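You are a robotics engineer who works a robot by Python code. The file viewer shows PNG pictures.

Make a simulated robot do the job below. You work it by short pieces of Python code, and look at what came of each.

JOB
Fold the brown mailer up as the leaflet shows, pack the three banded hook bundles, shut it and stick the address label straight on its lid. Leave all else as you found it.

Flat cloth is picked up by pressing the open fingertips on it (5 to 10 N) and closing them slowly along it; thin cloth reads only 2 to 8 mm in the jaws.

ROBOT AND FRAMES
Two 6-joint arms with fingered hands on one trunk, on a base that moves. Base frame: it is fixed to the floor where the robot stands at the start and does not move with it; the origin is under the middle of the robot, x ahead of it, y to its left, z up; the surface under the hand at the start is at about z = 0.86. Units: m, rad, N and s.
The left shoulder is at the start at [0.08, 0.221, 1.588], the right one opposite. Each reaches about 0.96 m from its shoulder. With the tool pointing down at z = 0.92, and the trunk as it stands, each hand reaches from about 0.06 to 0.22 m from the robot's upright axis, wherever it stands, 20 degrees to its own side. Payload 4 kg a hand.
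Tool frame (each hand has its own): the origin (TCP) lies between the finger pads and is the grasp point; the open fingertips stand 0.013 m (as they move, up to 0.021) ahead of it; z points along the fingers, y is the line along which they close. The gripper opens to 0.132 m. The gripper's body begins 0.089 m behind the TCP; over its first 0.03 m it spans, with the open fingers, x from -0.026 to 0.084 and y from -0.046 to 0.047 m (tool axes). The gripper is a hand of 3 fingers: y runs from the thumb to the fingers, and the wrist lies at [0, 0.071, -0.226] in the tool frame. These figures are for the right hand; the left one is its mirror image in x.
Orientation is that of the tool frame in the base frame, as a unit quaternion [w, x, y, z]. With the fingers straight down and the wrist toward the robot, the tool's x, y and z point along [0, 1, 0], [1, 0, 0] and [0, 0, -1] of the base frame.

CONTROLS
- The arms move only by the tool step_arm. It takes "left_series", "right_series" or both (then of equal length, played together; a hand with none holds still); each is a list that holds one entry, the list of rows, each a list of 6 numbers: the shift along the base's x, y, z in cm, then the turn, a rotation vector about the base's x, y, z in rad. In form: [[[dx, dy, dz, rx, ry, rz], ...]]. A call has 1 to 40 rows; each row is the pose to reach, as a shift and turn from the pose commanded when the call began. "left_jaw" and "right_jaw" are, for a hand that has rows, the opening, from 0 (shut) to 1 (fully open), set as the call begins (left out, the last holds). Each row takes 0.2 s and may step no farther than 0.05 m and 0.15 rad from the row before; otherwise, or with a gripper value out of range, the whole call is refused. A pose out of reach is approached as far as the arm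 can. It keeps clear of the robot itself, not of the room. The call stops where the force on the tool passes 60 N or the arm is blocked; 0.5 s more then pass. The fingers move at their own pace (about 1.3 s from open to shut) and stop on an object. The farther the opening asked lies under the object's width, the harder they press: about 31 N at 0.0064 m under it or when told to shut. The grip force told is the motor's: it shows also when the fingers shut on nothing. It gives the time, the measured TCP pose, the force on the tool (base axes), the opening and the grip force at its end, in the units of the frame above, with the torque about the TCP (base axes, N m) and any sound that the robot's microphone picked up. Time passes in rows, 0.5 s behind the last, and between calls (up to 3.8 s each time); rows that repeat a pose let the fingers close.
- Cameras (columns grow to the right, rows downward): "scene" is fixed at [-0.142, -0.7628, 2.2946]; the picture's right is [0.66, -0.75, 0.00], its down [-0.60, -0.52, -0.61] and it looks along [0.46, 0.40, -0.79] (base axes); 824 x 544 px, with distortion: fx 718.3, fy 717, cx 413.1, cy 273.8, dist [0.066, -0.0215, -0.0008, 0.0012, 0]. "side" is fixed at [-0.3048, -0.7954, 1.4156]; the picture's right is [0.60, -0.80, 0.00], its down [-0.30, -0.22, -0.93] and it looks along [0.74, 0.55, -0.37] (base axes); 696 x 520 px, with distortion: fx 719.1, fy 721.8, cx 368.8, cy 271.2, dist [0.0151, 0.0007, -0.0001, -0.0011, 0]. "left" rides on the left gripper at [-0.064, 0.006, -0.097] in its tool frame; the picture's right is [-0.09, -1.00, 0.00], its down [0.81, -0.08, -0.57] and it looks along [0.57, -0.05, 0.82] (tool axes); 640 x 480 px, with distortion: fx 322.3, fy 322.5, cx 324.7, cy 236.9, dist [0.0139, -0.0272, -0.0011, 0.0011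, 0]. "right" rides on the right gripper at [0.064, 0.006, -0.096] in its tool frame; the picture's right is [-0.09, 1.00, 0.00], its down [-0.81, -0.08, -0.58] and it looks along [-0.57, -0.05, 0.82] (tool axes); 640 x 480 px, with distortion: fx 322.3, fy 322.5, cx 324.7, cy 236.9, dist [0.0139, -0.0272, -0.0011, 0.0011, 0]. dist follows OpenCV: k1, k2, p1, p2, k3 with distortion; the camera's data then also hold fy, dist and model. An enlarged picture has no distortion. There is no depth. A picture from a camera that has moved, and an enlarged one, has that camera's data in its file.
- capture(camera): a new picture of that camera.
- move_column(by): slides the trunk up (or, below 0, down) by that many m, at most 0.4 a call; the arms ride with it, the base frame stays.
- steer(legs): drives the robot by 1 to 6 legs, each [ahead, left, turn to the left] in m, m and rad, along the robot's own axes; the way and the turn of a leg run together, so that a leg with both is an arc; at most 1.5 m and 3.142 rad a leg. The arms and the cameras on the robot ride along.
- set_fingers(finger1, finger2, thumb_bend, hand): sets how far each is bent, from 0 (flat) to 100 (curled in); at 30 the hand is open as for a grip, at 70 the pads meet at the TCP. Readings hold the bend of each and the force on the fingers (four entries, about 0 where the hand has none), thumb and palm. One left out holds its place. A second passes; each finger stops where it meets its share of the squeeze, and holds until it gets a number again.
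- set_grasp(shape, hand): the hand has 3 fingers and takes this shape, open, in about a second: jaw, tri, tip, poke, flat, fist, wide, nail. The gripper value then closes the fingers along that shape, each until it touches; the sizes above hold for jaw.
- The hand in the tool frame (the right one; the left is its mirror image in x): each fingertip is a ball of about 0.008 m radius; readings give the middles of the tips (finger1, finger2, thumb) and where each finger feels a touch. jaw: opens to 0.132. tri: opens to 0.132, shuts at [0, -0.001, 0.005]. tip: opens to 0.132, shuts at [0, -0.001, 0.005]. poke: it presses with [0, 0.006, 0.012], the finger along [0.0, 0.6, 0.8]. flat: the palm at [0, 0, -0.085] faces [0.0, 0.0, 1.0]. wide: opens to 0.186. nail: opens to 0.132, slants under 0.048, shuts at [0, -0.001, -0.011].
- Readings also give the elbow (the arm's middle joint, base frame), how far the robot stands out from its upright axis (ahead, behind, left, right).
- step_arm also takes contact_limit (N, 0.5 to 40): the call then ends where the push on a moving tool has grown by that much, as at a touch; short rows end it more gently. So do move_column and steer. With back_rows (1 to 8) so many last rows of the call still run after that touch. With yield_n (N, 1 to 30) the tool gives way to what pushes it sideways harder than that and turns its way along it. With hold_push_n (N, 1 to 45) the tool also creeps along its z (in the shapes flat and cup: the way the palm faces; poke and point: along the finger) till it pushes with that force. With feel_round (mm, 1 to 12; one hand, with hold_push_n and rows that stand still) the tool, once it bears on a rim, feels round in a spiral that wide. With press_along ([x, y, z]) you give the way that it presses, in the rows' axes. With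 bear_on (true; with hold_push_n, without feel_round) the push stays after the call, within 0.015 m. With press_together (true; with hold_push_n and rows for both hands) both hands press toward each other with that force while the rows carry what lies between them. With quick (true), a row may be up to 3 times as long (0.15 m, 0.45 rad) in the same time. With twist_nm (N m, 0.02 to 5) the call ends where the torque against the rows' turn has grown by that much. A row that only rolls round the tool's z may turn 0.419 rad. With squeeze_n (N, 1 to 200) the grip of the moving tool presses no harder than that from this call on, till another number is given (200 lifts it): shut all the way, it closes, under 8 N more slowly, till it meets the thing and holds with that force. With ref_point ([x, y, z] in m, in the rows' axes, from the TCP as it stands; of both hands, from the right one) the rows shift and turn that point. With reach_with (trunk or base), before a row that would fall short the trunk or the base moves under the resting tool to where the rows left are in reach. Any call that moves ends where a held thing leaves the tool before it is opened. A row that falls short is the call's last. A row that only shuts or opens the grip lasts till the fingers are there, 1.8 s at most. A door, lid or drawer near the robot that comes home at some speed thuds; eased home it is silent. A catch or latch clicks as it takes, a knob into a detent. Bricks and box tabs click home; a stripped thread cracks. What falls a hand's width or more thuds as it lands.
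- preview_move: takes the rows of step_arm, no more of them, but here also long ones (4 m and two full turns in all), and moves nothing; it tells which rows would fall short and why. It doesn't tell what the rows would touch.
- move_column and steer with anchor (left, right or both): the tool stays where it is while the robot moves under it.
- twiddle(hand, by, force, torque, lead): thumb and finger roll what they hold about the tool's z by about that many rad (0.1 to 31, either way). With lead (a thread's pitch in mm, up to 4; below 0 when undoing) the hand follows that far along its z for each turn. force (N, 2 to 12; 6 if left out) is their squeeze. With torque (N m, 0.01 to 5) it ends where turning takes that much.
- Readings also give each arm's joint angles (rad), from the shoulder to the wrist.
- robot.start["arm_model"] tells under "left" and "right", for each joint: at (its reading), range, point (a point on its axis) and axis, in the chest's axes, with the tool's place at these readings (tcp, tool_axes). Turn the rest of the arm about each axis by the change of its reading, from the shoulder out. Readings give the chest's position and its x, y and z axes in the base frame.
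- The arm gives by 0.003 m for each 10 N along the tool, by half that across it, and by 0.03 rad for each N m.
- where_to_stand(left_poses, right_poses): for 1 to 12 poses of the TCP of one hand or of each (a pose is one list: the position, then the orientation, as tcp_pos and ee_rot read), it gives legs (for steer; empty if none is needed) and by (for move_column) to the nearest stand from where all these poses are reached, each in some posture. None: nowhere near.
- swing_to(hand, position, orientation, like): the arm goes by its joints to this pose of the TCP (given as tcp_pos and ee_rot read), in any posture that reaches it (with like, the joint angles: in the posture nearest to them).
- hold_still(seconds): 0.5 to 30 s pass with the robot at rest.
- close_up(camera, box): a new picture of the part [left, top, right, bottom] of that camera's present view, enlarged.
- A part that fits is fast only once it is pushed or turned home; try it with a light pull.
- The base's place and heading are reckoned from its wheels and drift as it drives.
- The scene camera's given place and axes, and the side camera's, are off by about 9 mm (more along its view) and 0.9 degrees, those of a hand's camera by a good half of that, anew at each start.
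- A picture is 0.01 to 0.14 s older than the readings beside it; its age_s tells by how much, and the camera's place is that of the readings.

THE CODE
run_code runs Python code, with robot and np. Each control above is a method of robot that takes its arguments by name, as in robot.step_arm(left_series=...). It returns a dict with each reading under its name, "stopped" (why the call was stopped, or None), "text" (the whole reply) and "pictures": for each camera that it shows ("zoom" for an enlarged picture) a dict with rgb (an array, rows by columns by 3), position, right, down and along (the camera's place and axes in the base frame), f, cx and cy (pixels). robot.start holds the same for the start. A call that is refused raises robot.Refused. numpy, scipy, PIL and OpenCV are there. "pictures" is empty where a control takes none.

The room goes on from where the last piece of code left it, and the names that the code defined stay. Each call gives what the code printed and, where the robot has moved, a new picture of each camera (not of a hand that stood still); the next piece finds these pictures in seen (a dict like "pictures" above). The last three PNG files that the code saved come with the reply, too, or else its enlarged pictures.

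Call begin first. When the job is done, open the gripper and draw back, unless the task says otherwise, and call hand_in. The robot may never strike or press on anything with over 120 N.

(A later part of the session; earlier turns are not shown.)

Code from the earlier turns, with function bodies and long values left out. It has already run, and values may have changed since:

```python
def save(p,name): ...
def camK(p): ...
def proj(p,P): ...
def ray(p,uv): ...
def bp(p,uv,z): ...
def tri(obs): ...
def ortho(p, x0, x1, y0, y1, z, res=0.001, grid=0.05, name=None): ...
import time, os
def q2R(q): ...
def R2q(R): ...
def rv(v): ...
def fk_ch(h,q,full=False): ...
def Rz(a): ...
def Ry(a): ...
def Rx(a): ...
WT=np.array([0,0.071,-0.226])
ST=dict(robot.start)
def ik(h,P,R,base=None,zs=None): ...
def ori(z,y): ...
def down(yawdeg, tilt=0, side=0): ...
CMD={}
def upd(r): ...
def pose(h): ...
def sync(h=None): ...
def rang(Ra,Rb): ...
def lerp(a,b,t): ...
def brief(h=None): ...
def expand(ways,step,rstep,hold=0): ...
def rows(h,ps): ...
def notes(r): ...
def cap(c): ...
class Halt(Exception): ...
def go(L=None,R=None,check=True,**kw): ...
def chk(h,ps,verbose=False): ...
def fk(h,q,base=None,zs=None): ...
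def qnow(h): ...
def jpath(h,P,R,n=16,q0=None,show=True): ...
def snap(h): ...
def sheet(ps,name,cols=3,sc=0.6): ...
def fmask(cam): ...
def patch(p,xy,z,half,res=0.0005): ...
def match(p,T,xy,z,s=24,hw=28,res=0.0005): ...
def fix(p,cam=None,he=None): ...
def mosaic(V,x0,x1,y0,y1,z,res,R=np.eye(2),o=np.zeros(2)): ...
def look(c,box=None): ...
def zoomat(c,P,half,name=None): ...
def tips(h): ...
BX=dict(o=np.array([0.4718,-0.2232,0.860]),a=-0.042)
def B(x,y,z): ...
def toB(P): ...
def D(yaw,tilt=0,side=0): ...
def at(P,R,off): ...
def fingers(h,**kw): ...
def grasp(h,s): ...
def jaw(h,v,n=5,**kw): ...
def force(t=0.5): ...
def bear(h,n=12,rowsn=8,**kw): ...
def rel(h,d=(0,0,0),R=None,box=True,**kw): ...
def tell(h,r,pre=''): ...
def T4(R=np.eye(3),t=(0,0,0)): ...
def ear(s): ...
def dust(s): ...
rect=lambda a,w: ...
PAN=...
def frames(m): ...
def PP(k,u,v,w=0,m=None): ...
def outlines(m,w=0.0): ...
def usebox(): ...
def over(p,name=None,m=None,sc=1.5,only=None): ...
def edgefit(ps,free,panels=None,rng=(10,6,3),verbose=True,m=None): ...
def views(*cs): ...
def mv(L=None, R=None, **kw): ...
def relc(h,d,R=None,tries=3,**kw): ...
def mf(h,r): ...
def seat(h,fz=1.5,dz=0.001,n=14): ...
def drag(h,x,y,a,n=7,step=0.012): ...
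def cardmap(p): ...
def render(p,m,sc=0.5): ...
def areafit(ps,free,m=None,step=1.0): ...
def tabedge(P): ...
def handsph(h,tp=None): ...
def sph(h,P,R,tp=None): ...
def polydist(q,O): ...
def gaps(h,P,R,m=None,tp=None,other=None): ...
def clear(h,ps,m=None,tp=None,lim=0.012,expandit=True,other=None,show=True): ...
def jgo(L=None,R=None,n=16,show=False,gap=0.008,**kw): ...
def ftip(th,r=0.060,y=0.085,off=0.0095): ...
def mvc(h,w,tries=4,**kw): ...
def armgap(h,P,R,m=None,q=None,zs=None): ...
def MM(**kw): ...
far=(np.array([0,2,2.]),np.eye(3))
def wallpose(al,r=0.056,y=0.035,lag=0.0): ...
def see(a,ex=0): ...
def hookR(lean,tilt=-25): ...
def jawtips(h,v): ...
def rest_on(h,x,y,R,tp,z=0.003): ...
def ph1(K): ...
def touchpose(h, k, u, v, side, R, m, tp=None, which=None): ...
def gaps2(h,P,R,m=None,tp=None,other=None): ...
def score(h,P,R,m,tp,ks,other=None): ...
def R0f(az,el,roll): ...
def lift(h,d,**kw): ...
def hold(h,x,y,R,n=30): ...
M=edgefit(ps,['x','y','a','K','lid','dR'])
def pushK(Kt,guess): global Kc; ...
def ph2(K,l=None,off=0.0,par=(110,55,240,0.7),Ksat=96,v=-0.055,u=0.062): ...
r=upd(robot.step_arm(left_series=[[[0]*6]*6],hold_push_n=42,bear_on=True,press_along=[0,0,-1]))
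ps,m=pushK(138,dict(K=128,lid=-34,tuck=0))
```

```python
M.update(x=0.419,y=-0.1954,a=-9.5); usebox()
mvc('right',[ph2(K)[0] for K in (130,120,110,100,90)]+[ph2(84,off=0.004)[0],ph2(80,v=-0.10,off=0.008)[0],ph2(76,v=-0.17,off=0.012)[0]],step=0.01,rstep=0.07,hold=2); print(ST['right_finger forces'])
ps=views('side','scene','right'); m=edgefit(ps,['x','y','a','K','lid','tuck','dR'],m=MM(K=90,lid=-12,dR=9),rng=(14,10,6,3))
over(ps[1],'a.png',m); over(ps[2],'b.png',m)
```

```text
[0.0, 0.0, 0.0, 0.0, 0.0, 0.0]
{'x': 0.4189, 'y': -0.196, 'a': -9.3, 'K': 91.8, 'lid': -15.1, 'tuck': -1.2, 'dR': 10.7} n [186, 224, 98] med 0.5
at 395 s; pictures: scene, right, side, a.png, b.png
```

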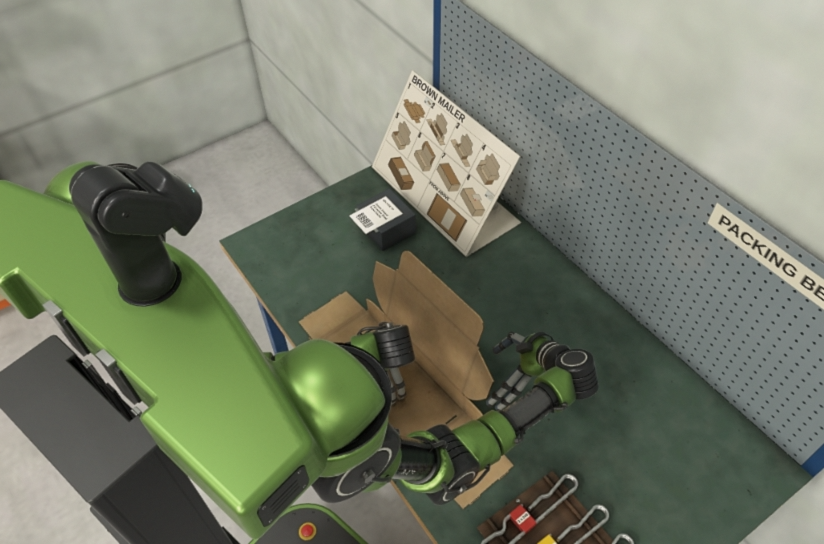

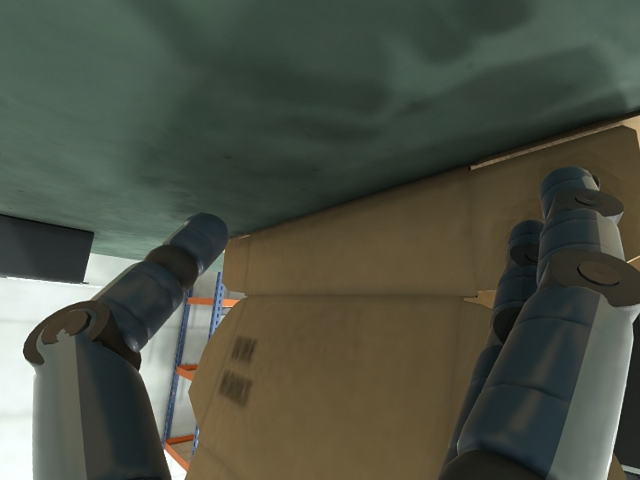

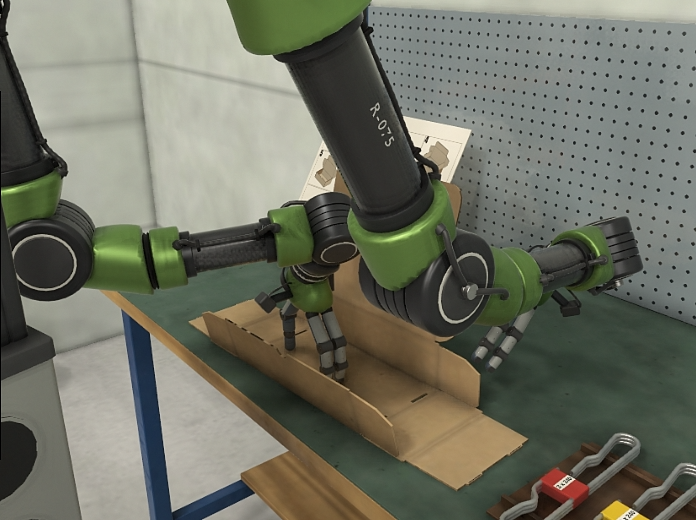

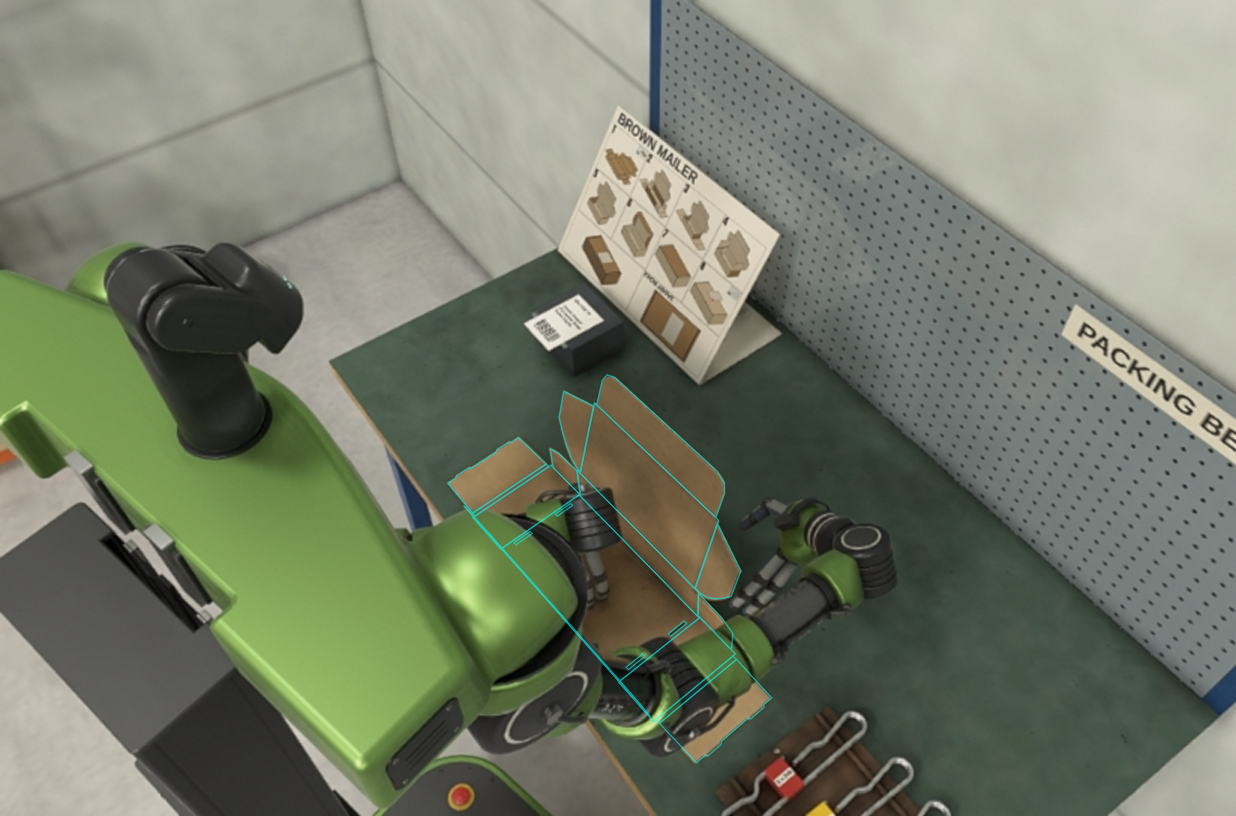

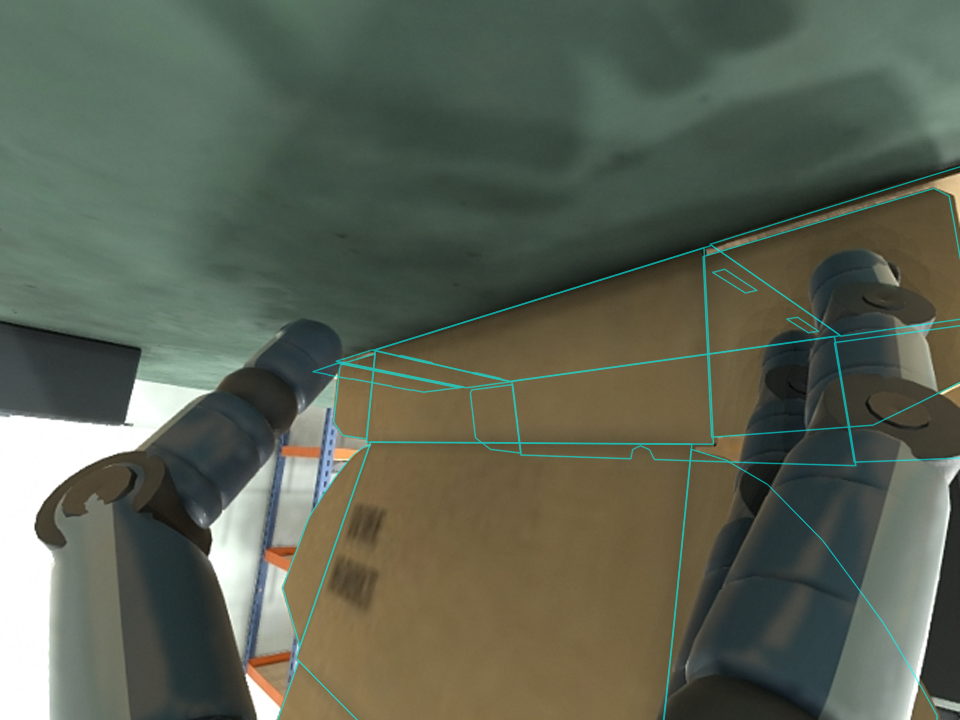

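```python
M=dict(m); usebox()
w=[(CMD['right'][0]+Rz(BX['a'])@[0.0,-0.06,0.03],None),(CMD['right'][0]+Rz(BX['a'])@[-0.08,-0.17,0.09],None)]
print(clear('right',w)); go(R=w,quiet=True)
lift('left',(0,0,0.03))
r=upd(robot.move_column(by=1.588-ST['chest position'][2],anchor='both')); print(r['stopped'],ST['chest position']); sync()
_sph0=sph
def armsph(h,P,R):
    s=ik(h,P,R)
    if not s: return np.zeros((0,3)),np.zeros(0)
    _,_,E,W=fk(h,s[0][1]); return np.linspace(E,W,8)[:-1],np.array([0.075,0.062,0.05,0.045,0.04,0.04,0.048])
def sph(h,P,R,tp=None):
    C,r,N=_sph0(h,P,R,tp); k=N!='box'; A,ra=armsph(h,P,R)
    return np.r_[C[k],A],np.r_[r[k],ra],np.r_[N[k],['arm']*len(ra)]
def bestq(h,P,R,q0,zs=None):
    s=[t for t in ik(h,P,R,zs=zs) if t[0]>0.08]
    return min(s,key=lambda t:np.abs(t[1]-q0).sum()) if s else None
def search(h,k,u,v,side,models,axis,angs,cfgs,azs,els,rolls,follows,okp=(),other=None,top=10,which=None,minq=0.1):
    res=[]; q0=qnow(h); t0=time.time()
    for name,tp in cfgs.items():
      for az in azs:
        for el in els:
          for roll in rolls:
            R0=R0f(az,el,roll)
            for fo in follows:
              ok=[]; q=q0; dq=0; why=None
              for mm,an in zip(models,angs):
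                R=Rz(BX['a'])@rv(np.array(axis)*np.radians(an*fo))@R0
                (P,R),i=touchpose(h,k,u,v,side,R,mm,tp,which)
                b=bestq(h,P,R,q)
                if b is None or b[0]<minq: break
                if ok and np.abs(b[1]-q).max()>1.6: break
                if not ok: dq=np.abs(b[1]-q).sum()
                q=b[1]; d,wh=score(h,P,R,mm,tp,(k,)+tuple(okp),other)
                if d<0: break
                if why is None or d<min(o[0] for o in ok): why=wh
                ok.append((d,b[0],i))
              if len(ok)==len(models): res.append((min(o[0] for o in ok),min(o[1] for o in ok),dq,(name,az,el,roll,fo),[o[2] for o in ok],why))
    res.sort(key=lambda t:-(min(t[0],0.008)*150+min(t[1],0.4)*1.5-0.12*t[2]-0.3*(len(set(t[4]))-1)))
    print(len(res),'found in %.0f s'%(time.time()-t0))
    for t in res[:top]: print('  gap %.0f ik %.2f dq %.1f'%(t[0]*1e3,t[1],t[2]),*t[3:])
    return res
def shuttips(h): return np.array([[0.012,0.001,0.003],[-0.012,0.001,0.003],[0,0.001,0.001]])*[1 if h=='right' else -1,1,1]
HL=rest_on('left',0.022,0.06,D(-100),None)
print(score('left',*HL,MM(F=133),None,('base',),far))
res=search('right','F',0.06,0.06,-1,[MM(F=f) for f in (76,105,135)],[0,1,0],[-29,0,30],{'open':jawtips('right',1),'half':jawtips('right',0.3)},range(-20,90,20),(30,45,60,75),range(0,360,30),(0,0.5),other=HL)
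```

```text
right gaps: clear
0.02358649761890161
None [0.0022, -0.2011, 1.5847]
(np.float64(0.0030000000000000096), 'table:f2_d')
283 found in 16 s
  gap 10 ik 0.42 dq 5.2 ('open', 0, 45, 30, 0.5) [0, 0, 0] F:f1_d
  gap 9 ik 0.65 dq 5.5 ('open', 20, 60, 60, 0.5) [0, 0, 0] F:f1_m
  gap 10 ik 0.46 dq 5.8 ('open', 20, 45, 0, 0.5) [1, 1, 1] F:f2_d
  gap 10 ik 0.47 dq 6.2 ('open', 20, 45, 60, 0.5) [0, 0, 0] F:f1_d
  gap 10 ik 0.58 dq 6.2 ('open', 40, 45, 30, 0.5) [1, 1, 1] F:f2_m
  gap 9 ik 0.47 dq 6.3 ('half', 20, 45, 120, 0.5) [0, 0, 0] F:f1_m
  gap 9 ik 0.31 dq 5.2 ('open', 0, 45, 330, 0.5) [1, 1, 1] table:th_d
  gap 10 ik 0.34 dq 5.7 ('open', 20, 30, 30, 0.5) [1, 1, 1] F:f2_d
  gap 10 ik 0.58 dq 6.4 ('open', 40, 30, 30, 0.5) [1, 1, 1] F:f2_d
  gap 8 ik 0.58 dq 6.3 ('open', 60, 30, 150, 0.5) [0, 0, 0] F:f1_m
at 401 s; pictures: scene, right, left, side
```

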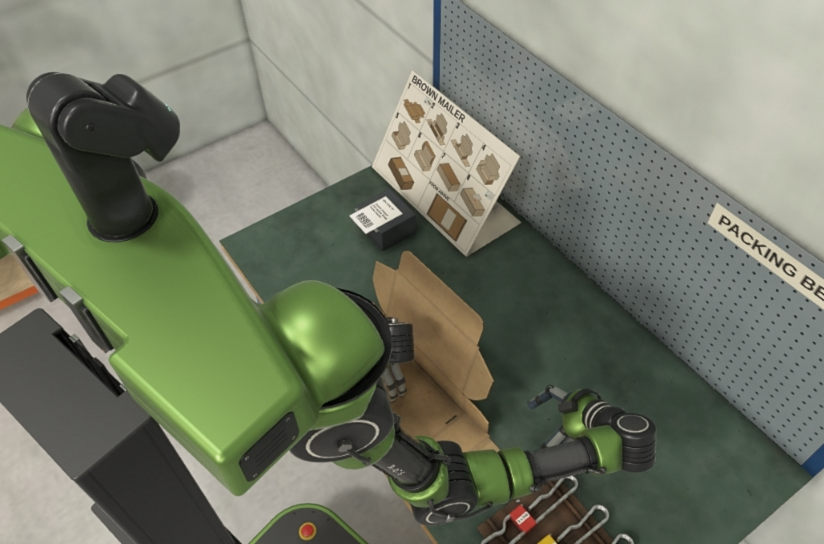

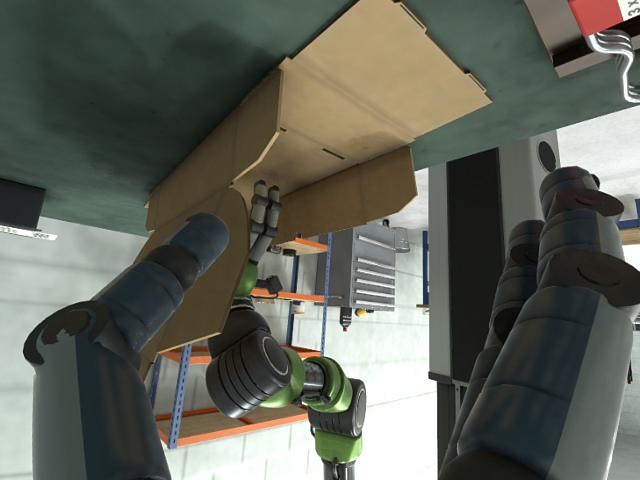

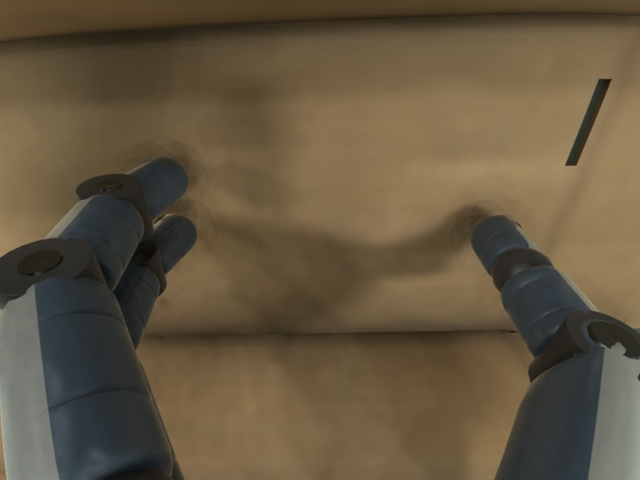

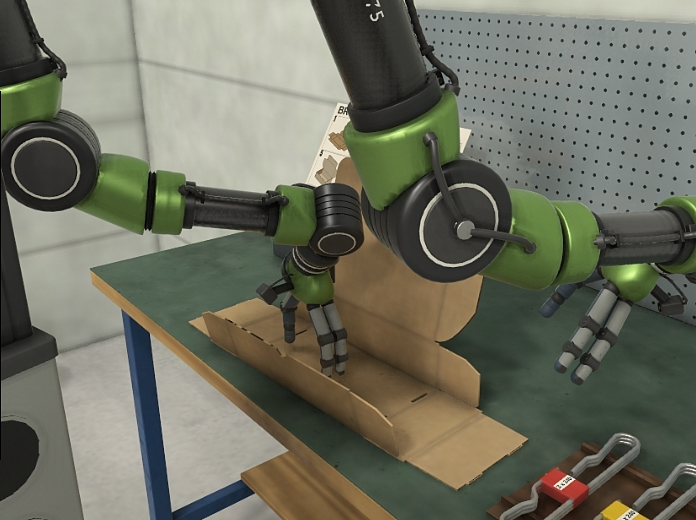

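```python
OBST={'tray':((0.345,-0.69),(0.14,0.16),0.915),'disp':((0.75,0.13),(0.08,0.06),0.94),'leaf':((0.93,0.09),(0.075,0.20),1.22),'peg':((1.14,-0.25),(0.15,0.8),1.8)}
def gaps2(h,P,R,m=None,tp=None,other=None):
    C,r,N=sph(h,P,R,tp); Fr=frames(m or M); out={}
    for k in PAN:
        q=(C-Fr[k][:3,3])@Fr[k][:3,:3]; out[k]=np.hypot(polydist(q[:,:2],np.array(PAN[k][3])),np.maximum(np.abs(q[:,2])-0.0015,0))-r
    e=(C[:,0]-(0.331+0.241*C[:,1]))*0.972; out['table']=np.hypot(np.maximum(-e,0),np.maximum(C[:,2]-0.86,0))-r
    for k,(c,hf,zt) in OBST.items():
        q=np.abs((C[:,:2]-c)@Rz(-0.2365)[:2,:2])-hf; out[k]=np.linalg.norm(np.maximum(np.c_[q,C[:,2]-zt],0),axis=1)-r
    o='left' if h=='right' else 'right'; C2,r2,N2=sph(o,*(other or CMD[o]))
    out['hand']=(np.linalg.norm(C[:,None]-C2,axis=-1)-r[:,None]-r2).min(1)-0.005 if len(C2) else r*0+9
    return out,N
def gaps(h,P,R,m=None,tp=None,other=None):
    g,N=gaps2(h,P,R,m,tp,other); return {k:(d.min(),N[d.argmin()]) for k,d in g.items()}
hold('left',0.022,0.06,D(-100),30)
ps=views('side','scene','right'); M=edgefit(ps,['x','y','a','K','lid','F']); usebox()
grasp('right','jaw')
def fpose(f,off=0):
    mm=MM(F=f); R=Rz(BX['a'])@Ry(np.radians((f-105)*0.5))@R0f(20,60,60)
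    (P,R),i=touchpose('right','F',0.06,0.06,-1,R,mm); return (P-frames(mm)['F'][:3,2]*off,R)
p0=fpose(76,0.012)
jgo(R=([0.42,-0.56,1.08],down(-60,20)),show=True,gap=0.015)
jgo(R=(p0[0]+[-0.01,-0.03,0.08],p0[1]),show=True,gap=0.012)
print(clear('right',[p0]),clear('right',[fpose(f) for f in (90,110,135)],m=[MM(F=f) for f in (90,110,135)],expandit=False))
```

```text
holding [-4.9, 3.8, 31.3] [9.2, 8.9, 0.0, 0.0, 12.9, 0.1]
{'x': 0.417, 'y': -0.1952, 'a': -9.6, 'K': 91.2, 'lid': -14.9, 'F': 72.7} n [209, 155, 256] med 0.55
Traceback (most recent call last):
  File "code65", line 22, in <module>
    jgo(R=([0.42,-0.56,1.08],down(-60,20)),show=True,gap=0.015)
    ~~~^^^^^^^^^^^^^^^^^^^^^^^^^^^^^^^^^^^^^^^^^^^^^^^^^^^^^^^^
  File "code33", line 47, in jgo
    wr=jpath('right',*R,n=n,show=show) if R is not None else None
       ~~~~~^^^^^^^^^^^^^^^^^^^^^^^^^^
  File "code11", line 14, in jpath
    if not s: raise Halt('no ik %s'%ik(h,P,R))
              ^^^^^^^^^^^^^^^^^^^^^^^^^^^^^^^^
Halt: no ik [(-0.24908572590847022, array([ 0.3679, -0.0198,  2.0185,  0.2795, -2.2562,  0.8239])), (-0.24908572590847022, array([ 0.3679, -0.0198,  2.0185, -2.8621,  2.2562, -2.3177]))]
at 407 s; pictures: scene, right, left, side
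```

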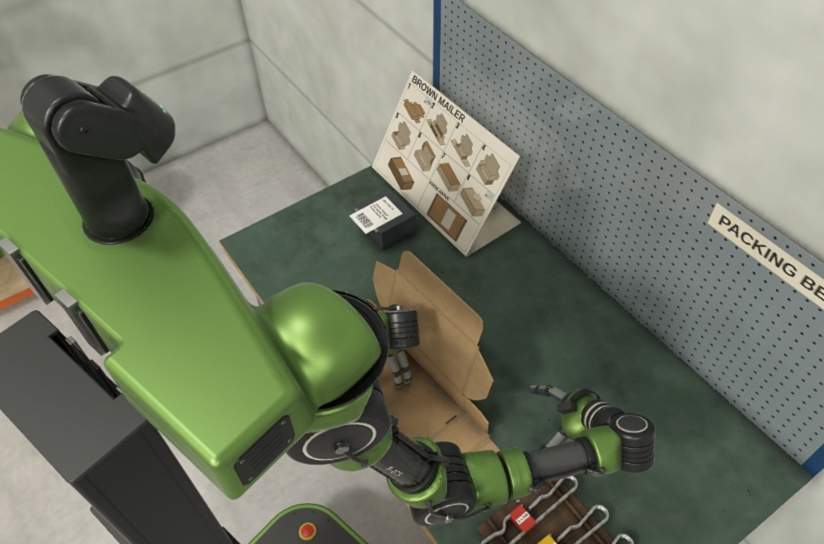

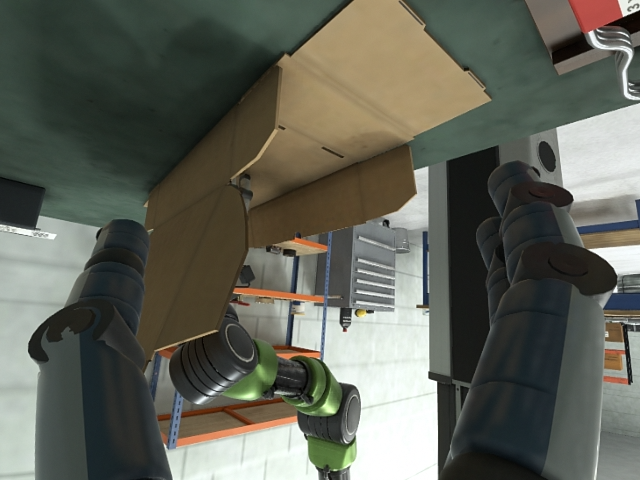

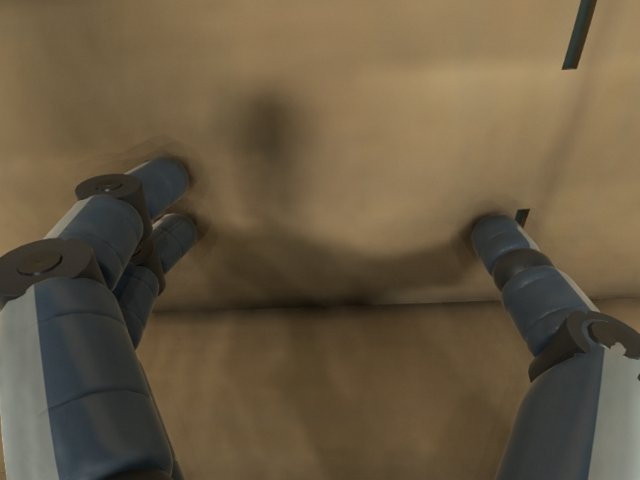

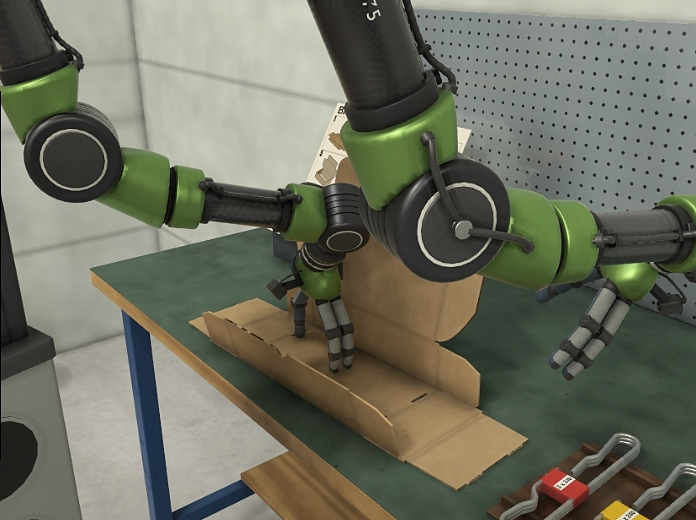

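```python
rngp=np.random.default_rng(0)
def mingap(h,P,R,m=None,other=None):
    g,_=gaps2(h,P,R,m,None,other); return min(d.min() for d in g.values())
def segok(h,qa,qb,gap,g0=None,g1=None):
    n=max(2,int(np.abs((qb-qa)*[1,1.2,0.8,0.45,0.45,0.3]).sum()*0.5/0.015))
    ts=np.linspace(0,1,n+1)[1:]; order=np.argsort([((i*0.618)%1) for i in range(n)])
    for t in ts[order]:
        P,R,E,W=fk(h,qa+(qb-qa)*t); need=gap
        if g0 is not None: need=min(need,g0-0.003+t*n*0.003)
        if g1 is not None: need=min(need,g1-0.003+(1-t)*n*0.003)
        if min(P[0],W[0])<0.13 or mingap(h,P,R)<need: return False
    return True
def plan(h,P,R,gap=0.02,tries=150):
    q0=qnow(h); s=[t for t in ik(h,P,R) if t[0]>0.02 and t[1][4]<0]
    if not s: raise Halt('no ik %s'%ik(h,P,R))
    q1=s[0][1]; g0=mingap(h,*fk(h,q0)[:2]); g1=mingap(h,P,R)
    if g1<0.002: raise Halt('goal gap %.3f'%g1)
    best=None
    if segok(h,q0,q1,gap,g0,g1): best=[q0,q1]
    sg=1 if h=='left' else -1
    def off(q,sc):
        Pq,Rq=fk(h,q)[:2]; d=np.array([rngp.uniform(-0.08,0.04),sg*rngp.uniform(-0.02,0.12),rngp.uniform(0.0,0.14)])*sc
        s=[t for t in ik(h,Pq+d,Rq) if t[0]>0.05 and t[1][4]<0 and np.abs(t[1]-q).max()<1.5]
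        return s[0][1] if s else None
    i=0
    while best is None and i<tries:
        i+=1; sc=0.5+i/tries*1.3
        if i%3==0: via=[off(q0+(q1-q0)*rngp.uniform(0.2,0.8),sc)]
        elif i%3==1: via=[off(q0,sc),off(q1,sc)]
        else: via=[off(q0,sc),off((q0+q1)/2,sc*1.2),off(q1,sc)]
        if any(v is None for v in via) or any(mingap(h,*fk(h,v)[:2])<gap for v in via): continue
        qs=[q0]+via+[q1]
        if all(segok(h,a,b,gap,g0 if j==0 else None,g1 if j==len(qs)-2 else None) for j,(a,b) in enumerate(zip(qs,qs[1:]))): best=qs
    if best is None: raise Halt('no path')
    w=[]
    for a,b in zip(best,best[1:]):
        n=max(2,int(np.abs(b-a).max()/0.12)+1); w+=[fk(h,a+(b-a)*t)[:2] for t in np.linspace(0,1,n+1)[1:]]
    d0=CMD[h][0]-fk(h,q0)[0]
    w=[(p+d0*(1-(i+1)/len(w)),Rr_) for i,(p,Rr_) in enumerate(w)]; w[-1]=(np.array(P,float),R)
    return w
def travel(h,P,R,gap=0.02,hold=0):
    w=plan(h,P,R,gap)
    r=go(**{'L' if h=='left' else 'R':w},check=False,step=0.04,rstep=0.14,quiet=True,hold=hold)
    e=np.linalg.norm(pose(h)[0]-P)
    if e>0.004:
        sync(h); go(**{'L' if h=='left' else 'R':(P,R)},check=False,quiet=True)
    return r
M['F']=73
p0=fpose(73,0.014)
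travel('right',*p0,gap=0.015); brief('right')
for f in (90,110,135): print(score('right',*fpose(f),MM(F=f),None,('F',)))
```

```text
Traceback (most recent call last):
  File "code66", line 51, in <module>
    travel('right',*p0,gap=0.015); brief('right')
    ~~~~~~^^^^^^^^^^^^^^^^^^^^^^^
  File "code66", line 43, in travel
    w=plan(h,P,R,gap)
  File "code66", line 35, in plan
    if best is None: raise Halt('no path')
                     ^^^^^^^^^^^^^^^^^^^^^
Halt: no path
at 407 s; pictures: none, as the robot has not moved
```

```python
q0=qnow('right'); s=ik('right',*p0); print(q0,s)
q1=s[0][1]
for t in np.linspace(0,1,11):
    P,R,E,W=fk('right',q0+(q1-q0)*t); print(round(t,1),P,W,score('right',P,R,M,None,()))
```

```text
[ 0.579  0.255  1.255  1.037 -1.721  2.248] [(0.518044029243975, array([-1.3495, -0.4504,  1.6326, -0.1927, -0.5852,  2.0923])), (-0.08657895230487922, array([-1.3495, -0.4504,  1.6326,  2.9489,  0.5852, -1.0493]))]
0.0 [ 0.4704 -0.5062  1.012 ] [ 0.4743 -0.68    1.173 ] (np.float64(0.0679278606983551), 'tray:f1_d')
0.1 [ 0.4651 -0.4405  0.9713] [ 0.4914 -0.5895  1.1535] (np.float64(0.04785336738725567), 'dR:th_d')
0.2 [ 0.4472 -0.3848  0.9345] [ 0.4885 -0.5023  1.136 ] (np.float64(-0.004286484464871811), 'dR:body')
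0.3 [ 0.4219 -0.3407  0.9028] [ 0.4677 -0.4227  1.1203] (np.float64(-0.02743025294702464), 'dR:wrist')
0.4 [ 0.3937 -0.3076  0.8775] [ 0.4318 -0.3542  1.1066] (np.float64(-0.012118407059145894), 'lid:cam')
0.5 [ 0.3664 -0.2832  0.8592] [ 0.3847 -0.2995  1.0948] (np.float64(-0.01124904840443144), 'hand:wrist')
0.6 [ 0.3418 -0.264   0.8485] [ 0.3303 -0.2602  1.0851] (np.float64(-0.0095), 'table:th_m')
0.7 [ 0.3199 -0.2466  0.8454] [ 0.2728 -0.2369  1.0774] (np.float64(-0.0095), 'table:th_m')
0.8 [ 0.2987 -0.2282  0.8495] [ 0.2164 -0.2288  1.0716] (np.float64(-0.0095), 'F:f1_m')
0.9 [ 0.2754 -0.2078  0.8602] [ 0.1647 -0.2346  1.0679] (np.float64(-0.0034716335724423817), 'F:f1_d')
1.0 [ 0.2463 -0.1861  0.8764] [ 0.1206 -0.2519  1.0661] (np.float64(0.01400000000000002), 'F:f1_d')
at 407 s; pictures: none, as the robot has not moved
```

```python
def bestq(h,P,R,q0,zs=None):
    s=[t for t in ik(h,P,R,zs=zs) if t[0]>0.08 and t[1][4]<-0.25]
    if (P+R@WT)[0]<0.17: return None
    return s[0] if s else None
def plan(h,P,R,gap=0.02,tries=400):
    q0=qnow(h); s=[t for t in ik(h,P,R) if t[0]>0.02 and t[1][4]<0]
    if not s: raise Halt('no ik %s'%ik(h,P,R))
    q1=s[0][1]; g0=mingap(h,*fk(h,q0)[:2]); g1=mingap(h,P,R)
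    if g1<0.002: raise Halt('goal gap %.3f'%g1)
    sg=1 if h=='left' else -1
    nodes=[q0,q1]; cost=lambda a,b: float(np.abs((a-b)*[1,1.2,0.8,0.45,0.45,0.3]).sum()); known={}
    def edge(i,j):
        key=(min(i,j),max(i,j))
        if key not in known:
            a,b=(i,j) if (i==0 or j==1) else (j,i) if (j==0 or i==1) else (i,j)
            known[key]=segok(h,nodes[a],nodes[b],gap,g0 if a==0 else None,g1 if b==1 else None)
        return known[key]
    import heapq
    def solve():
        while True:
            dist={0:0};prev={};pq=[(0,0)]
            while pq:
                d,i=heapq.heappop(pq)
                if i==1: break
                if d>dist[i]: continue
                for j in range(len(nodes)):
                    if j==i or known.get((min(i,j),max(i,j))) is False: continue
                    nd=d+cost(nodes[i],nodes[j])+0.15
                    if nd<dist.get(j,1e9): dist[j]=nd;prev[j]=i;heapq.heappush(pq,(nd,j))
            if 1 not in prev: return None
            path=[1]
            while path[-1]!=0: path.append(prev[path[-1]])
            path=path[::-1]
            if all(edge(a,b) for a,b in zip(path,path[1:])): return [nodes[i] for i in path]
    best=solve(); rounds=0
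    while best is None and rounds<5:
        rounds+=1; got=0; k=0
        while got<10 and k<400:
            k+=1; t=rngp.choice([0,1,rngp.uniform(),rngp.uniform()]); q=q0+(q1-q0)*t; Pq,Rq=fk(h,q)[:2]
            d=np.array([rngp.uniform(-0.08,0.05),sg*rngp.uniform(-0.02,0.16),rngp.uniform(0.0,0.16)])*rngp.uniform(0.3,1.0+0.15*rounds)
            if t in (0,1) and rngp.uniform()<0.4: d=-Rq[:,2]*rngp.uniform(0.04,0.1)
            s=[x for x in ik(h,Pq+d,Rq) if x[0]>0.05 and x[1][4]<-0.25]
            if s and mingap(h,Pq+d,Rq)>gap+0.005: nodes.append(s[0][1]); got+=1
        best=solve()
    if best is None: raise Halt('no path')
    w=[]
    for a,b in zip(best,best[1:]):
        n=max(2,int(np.abs(b-a).max()/0.12)+1); w+=[fk(h,a+(b-a)*t)[:2] for t in np.linspace(0,1,n+1)[1:]]
    d0=CMD[h][0]-fk(h,q0)[0]
    w=[(p+d0*(1-(i+1)/len(w)),Rr_) for i,(p,Rr_) in enumerate(w)]; w[-1]=(np.array(P,float),R)
    return w
res=search('right','F',0.06,0.07,-1,[MM(F=f) for f in (73,105,135)],[0,1,0],[-32,0,30],{'open':jawtips('right',1),'half':jawtips('right',0.3)},range(20,110,15),(30,45,60,75),range(0,360,30),(0,0.5),okp=('eFR',))
```

```text
47 found in 6 s
  gap 4 ik 0.67 dq 5.1 ('open', 20, 60, 90, 0) [0, 0, 0] F:f1_m
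  gap 4 ik 0.66 dq 5.1 ('open', 20, 60, 60, 0) [0, 0, 0] F:f1_m
  gap 4 ik 0.50 dq 5.4 ('open', 20, 60, 0, 0) [1, 1, 1] F:f2_m
  gap 3 ik 0.59 dq 4.9 ('open', 65, 30, 150, 0) [0, 0, 0] F:f1_m
  gap 3 ik 0.64 dq 4.9 ('open', 35, 60, 120, 0) [0, 0, 0] hand:cam
  gap 3 ik 0.63 dq 5.0 ('open', 35, 60, 90, 0) [0, 0, 0] F:f1_m
  gap 3 ik 0.56 dq 6.0 ('open', 50, 45, 30, 0) [1, 1, 1] F:f2_m
  gap 2 ik 0.61 dq 4.4 ('half', 80, 45, 180, 0.5) [0, 0, 0] F:f1_m
  gap 3 ik 0.32 dq 5.0 ('open', 50, 75, 90, 0.5) [0, 0, 0] F:f1_m
  gap 2 ik 0.60 dq 5.4 ('open', 35, 60, 30, 0) [1, 1, 1] F:f2_m
at 407 s; pictures: none, as the robot has not moved
```

```python
def fpose(f,off=0):
    mm=MM(F=f); R=Rz(BX['a'])@R0f(25,60,80)
    (P,R),i=touchpose('right','F',0.06,0.078,-1,R,mm); return (P-frames(mm)['F'][:3,2]*off,R)
for f in (73,90,110,135): g=gaps('right',*fpose(f),MM(F=f)); print(f,{k:(round(v[0]*1e3),str(v[1])) for k,v in g.items() if v[0]<0.02},ik('right',*fpose(f))[0])
t0=time.time(); travel('right',*fpose(73,0.014),gap=0.015); print(time.time()-t0)
r=mvc('right',[fpose(f) for f in range(75,126,5)],step=0.008,hold=2); print(mf('right',r),ST['right_finger forces'])
ps=views('side','right','left'); m=edgefit(ps,['x','y','a','F'],m=MM(F=120),rng=(12,8,5,3)); over(ps[0],'a.png',m)
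```

```text
73 {'F': (0, 'f1_d')} (0.6353447789068334, array([-0.9408, -0.5166,  1.8103,  0.5491, -0.6601,  1.5464]))
90 {'F': (0, 'f1_d')} (0.650789619616814, array([-0.8532, -0.5011,  1.8189,  0.596 , -0.7262,  1.4556]))
110 {'F': (0, 'f1_d')} (0.68090562851079, array([-0.757 , -0.471 ,  1.8009,  0.6452, -0.7904,  1.3555]))
135 {'F': (0, 'f1_d')} (0.7292430037449535, array([-0.662 , -0.4227,  1.7392,  0.698 , -0.8372,  1.2449]))
  ! right off by 0.2452 m 0.825 rad
Traceback (most recent call last):
  File "code69", line 6, in <module>
    t0=time.time(); travel('right',*fpose(73,0.014),gap=0.015); print(time.time()-t0)
                    ~~~~~~^^^^^^^^^^^^^^^^^^^^^^^^^^^^^^^^^^^^
  File "code66", line 44, in travel
    r=go(**{'L' if h=='left' else 'R':w},check=False,step=0.04,rstep=0.14,quiet=True,hold=hold)
  File "code9", line 12, in go
    if 'out of reach' in r['text']: raise Halt('reach')
                                    ^^^^^^^^^^^^^^^^^^^
Halt: reach
at 411 s; pictures: scene, right, side
```

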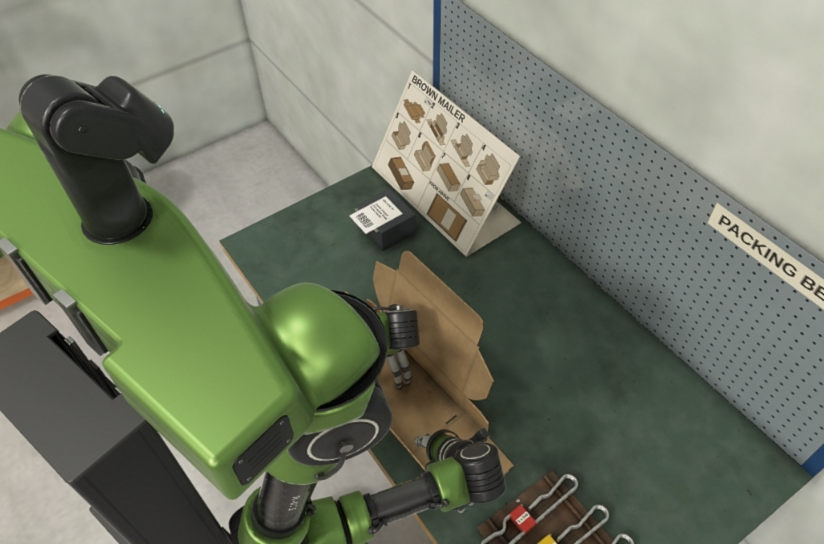

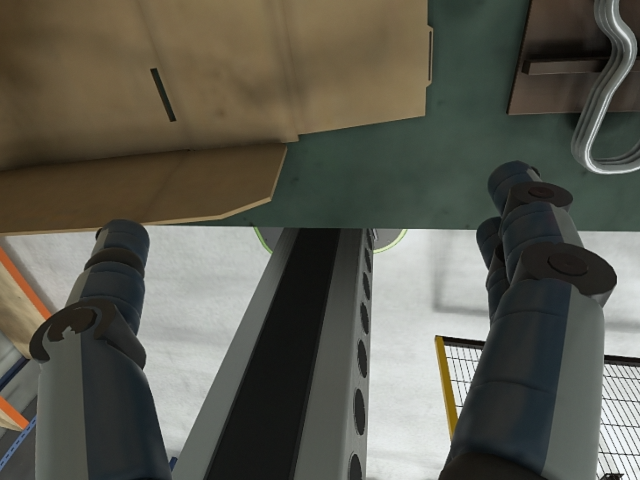

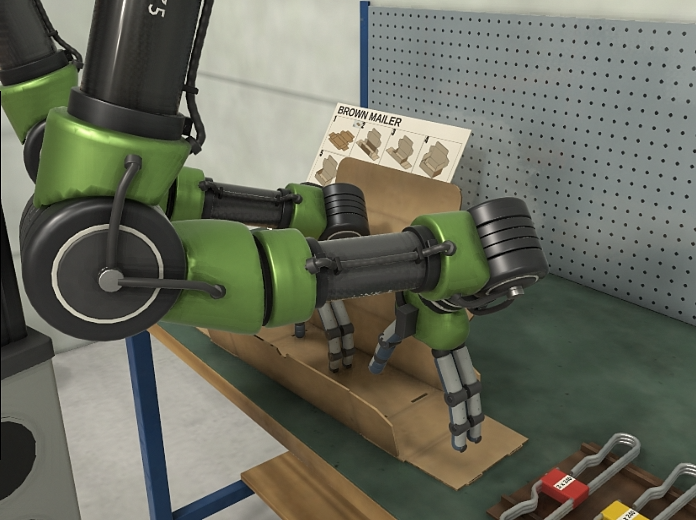

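```python
print([l for l in ST['text'].split('\n') if 'reach' in l or 'stopped' in l]); print(qnow('right'),ST['right_elbow'])
```

```text
["right hand out of reach, approached as far as the arm can: row 14 (row 14: the arm would meet the robot's body; short by 0.021 m and 0.087 rad)"]
[ 0.492 -0.449  1.979  0.829 -1.717  1.344] [-0.0337, -0.3601, 1.2328]
at 411 s; pictures: none, as the robot has not moved
```

```python
_g2=gaps2
def gaps2(h,P,R,m=None,tp=None,other=None):
    out,N=_g2(h,P,R,m,tp,other); C,r,_=sph(h,P,R,tp); b=ST['robot x, y, heading']
    q=np.abs(C[:,:2]-[b[0]-0.2,b[1]])-[0.115,0.105]; out['column']=np.linalg.norm(np.maximum(q,0),axis=1)-r
    return out,N
sync('right'); print(mingap('right',*CMD['right']))
t0=time.time(); travel('right',*fpose(73,0.014),gap=0.015); print(time.time()-t0)
r=mvc('right',[fpose(f) for f in range(75,126,5)],step=0.008,hold=2); print(mf('right',r),ST['right_finger forces'])
ps=views('side','right','left'); m=edgefit(ps,['x','y','a','F'],m=MM(F=120),rng=(12,8,5,3)); over(ps[0],'a.png',m)
```

```text
-0.002342977002175589
15.61159634590149
[-4.3147  0.3239  0.82  ] [4.2, 0.0, 0.0, 0.0, 0.0, 0.1]
{'x': 0.4184, 'y': -0.1958, 'a': -9.4, 'F': 123.4} n [161, 12, 9] med 0.57
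at 420 s; pictures: scene, right, side, a.png
```

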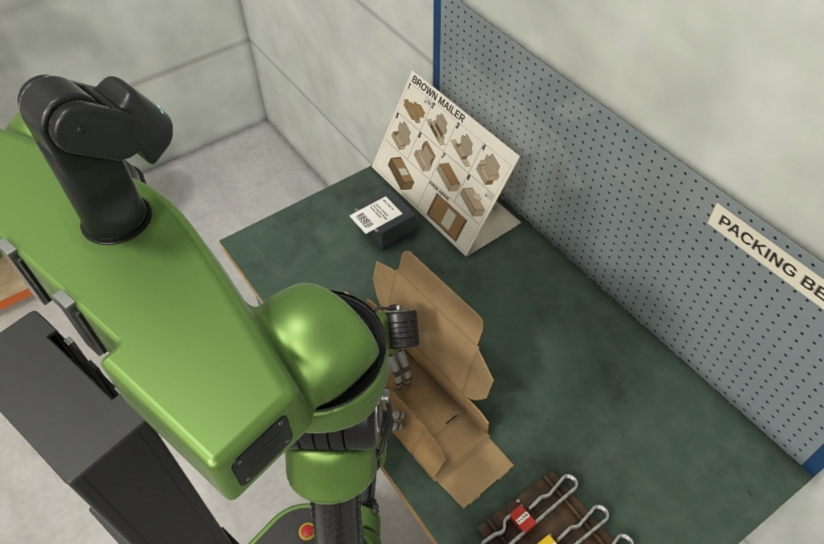

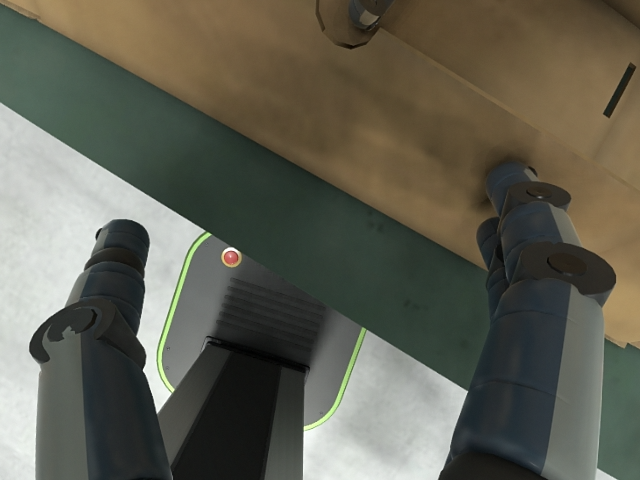

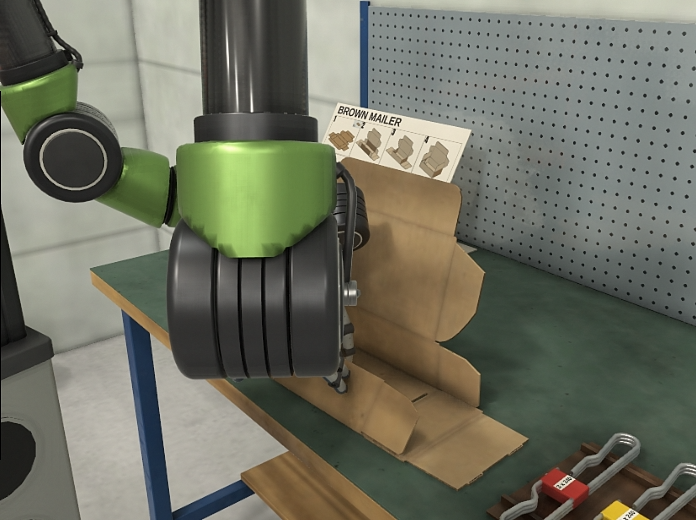

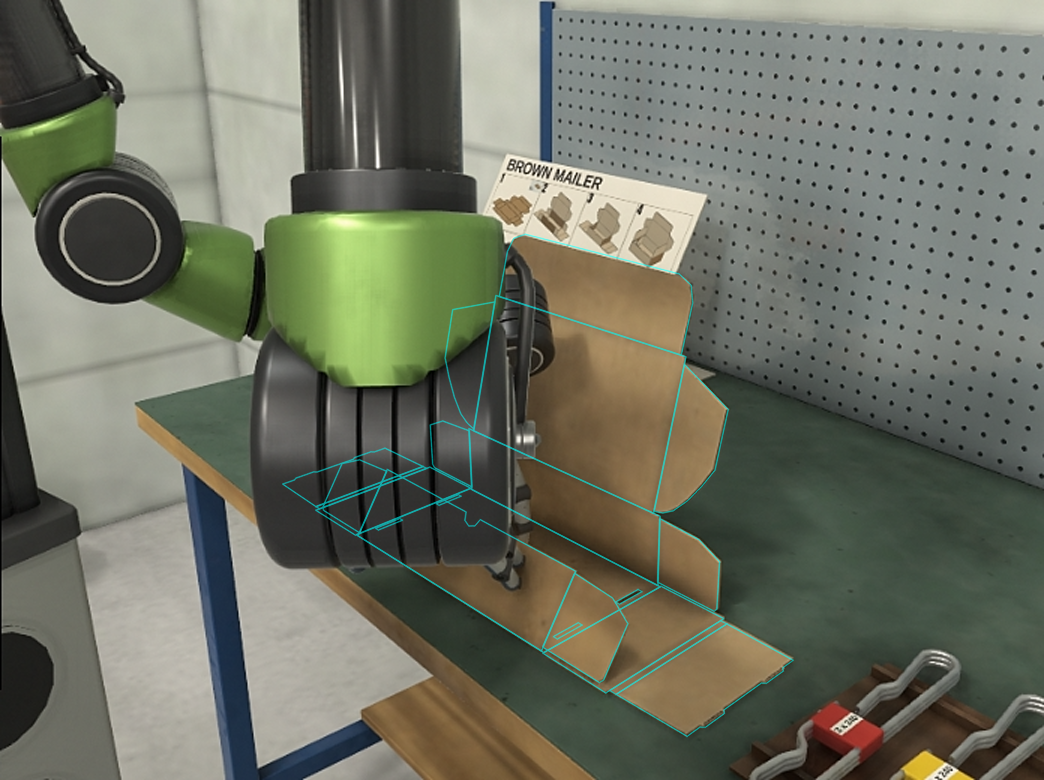

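```python
def restF(guess):
    mvc('right',[fpose(f) for f in range(120,75,-8)]+[fpose(76,0.004)],step=0.012,hold=2)
    ps=views('side','scene','right'); m=edgefit(ps,['x','y','a','F'],m=MM(F=guess),rng=(12,8,5,3)); return ps,m
ps,m=restF(85); cmd=125
if m['F']<87.5:
    cmd=125+(89-m['F'])*0.85; print('again to',cmd)
    mvc('right',[fpose(f) for f in np.linspace(85,cmd,8)],step=0.008,hold=2)
    ps,m=restF(89)
M=dict(m); usebox(); over(ps[0],'a.png')
```

```text
{'x': 0.4179, 'y': -0.1959, 'a': -9.5, 'F': 84.3} n [162, 230, 12] med 0.48
again to 129.03646672577207
{'x': 0.4179, 'y': -0.1959, 'a': -9.4, 'F': 73.9} n [156, 253, 8] med 0.47
at 428 s; pictures: scene, right, side, a.png
```

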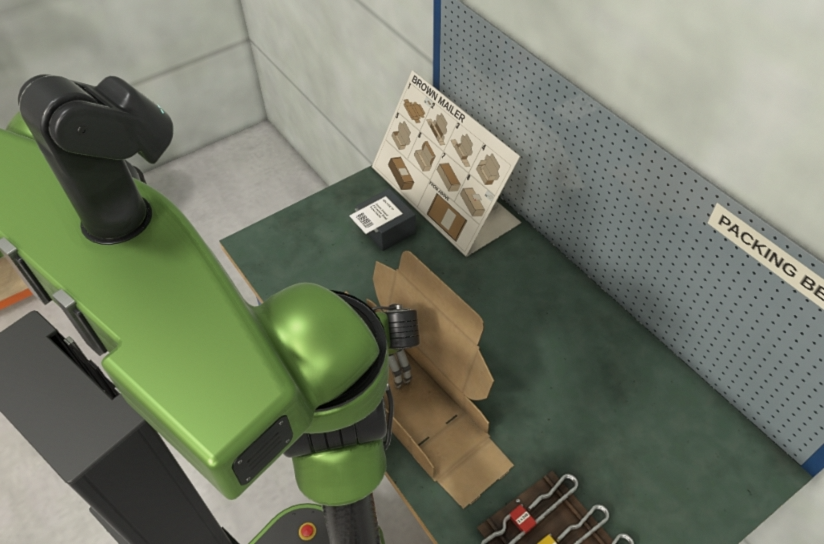

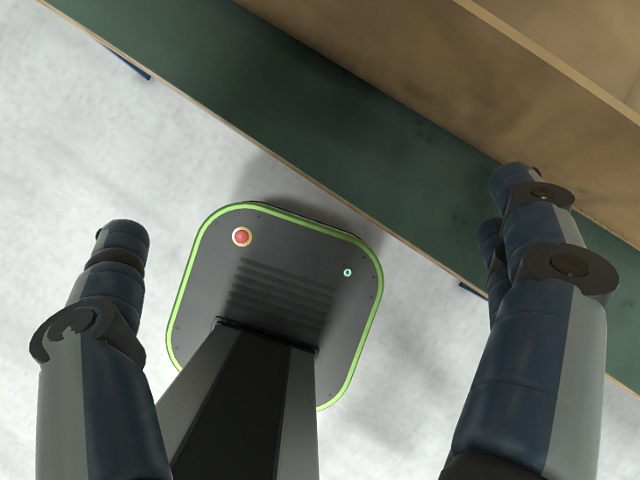

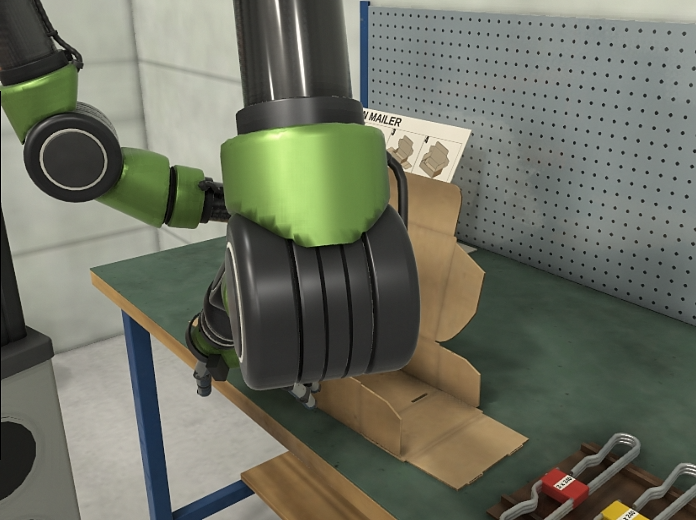

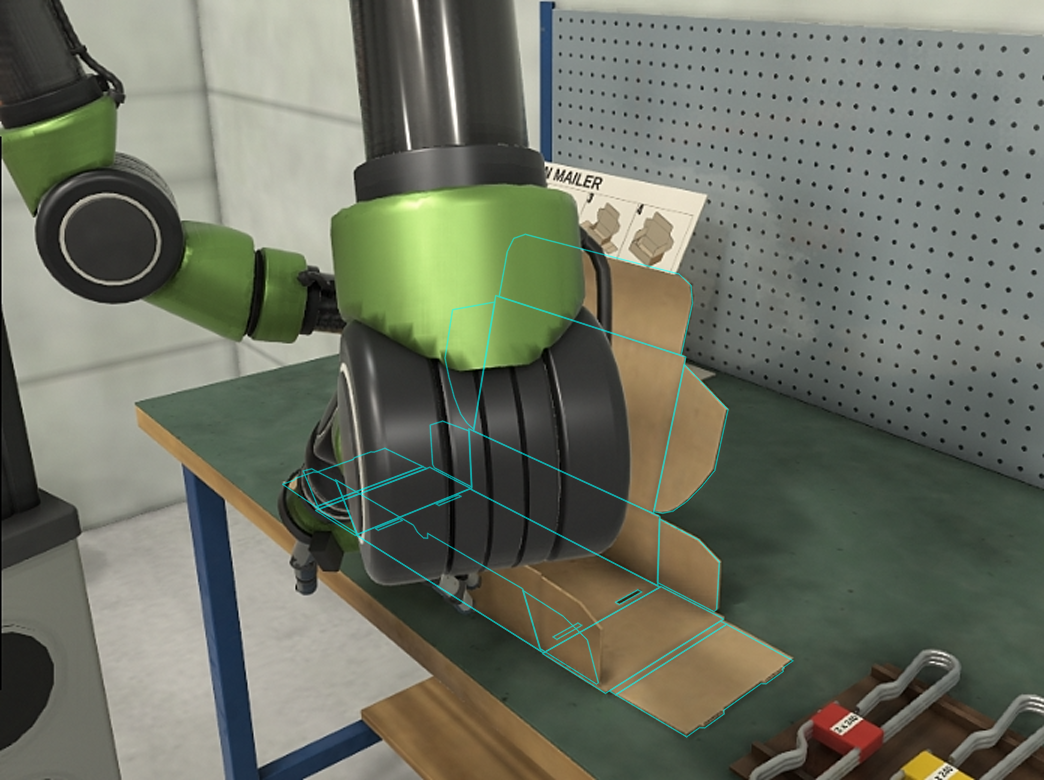

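```python
M['F']=89
z=zoomat('side',B(0,-0.17,0.04),0.13); over(z,'a.png',sc=1.3)
z2=zoomat('scene',B(0,-0.17,0.04),0.14); over(z2,'b.png',sc=1.3)
```

```text
at 428 s; pictures: a.png, b.png
```

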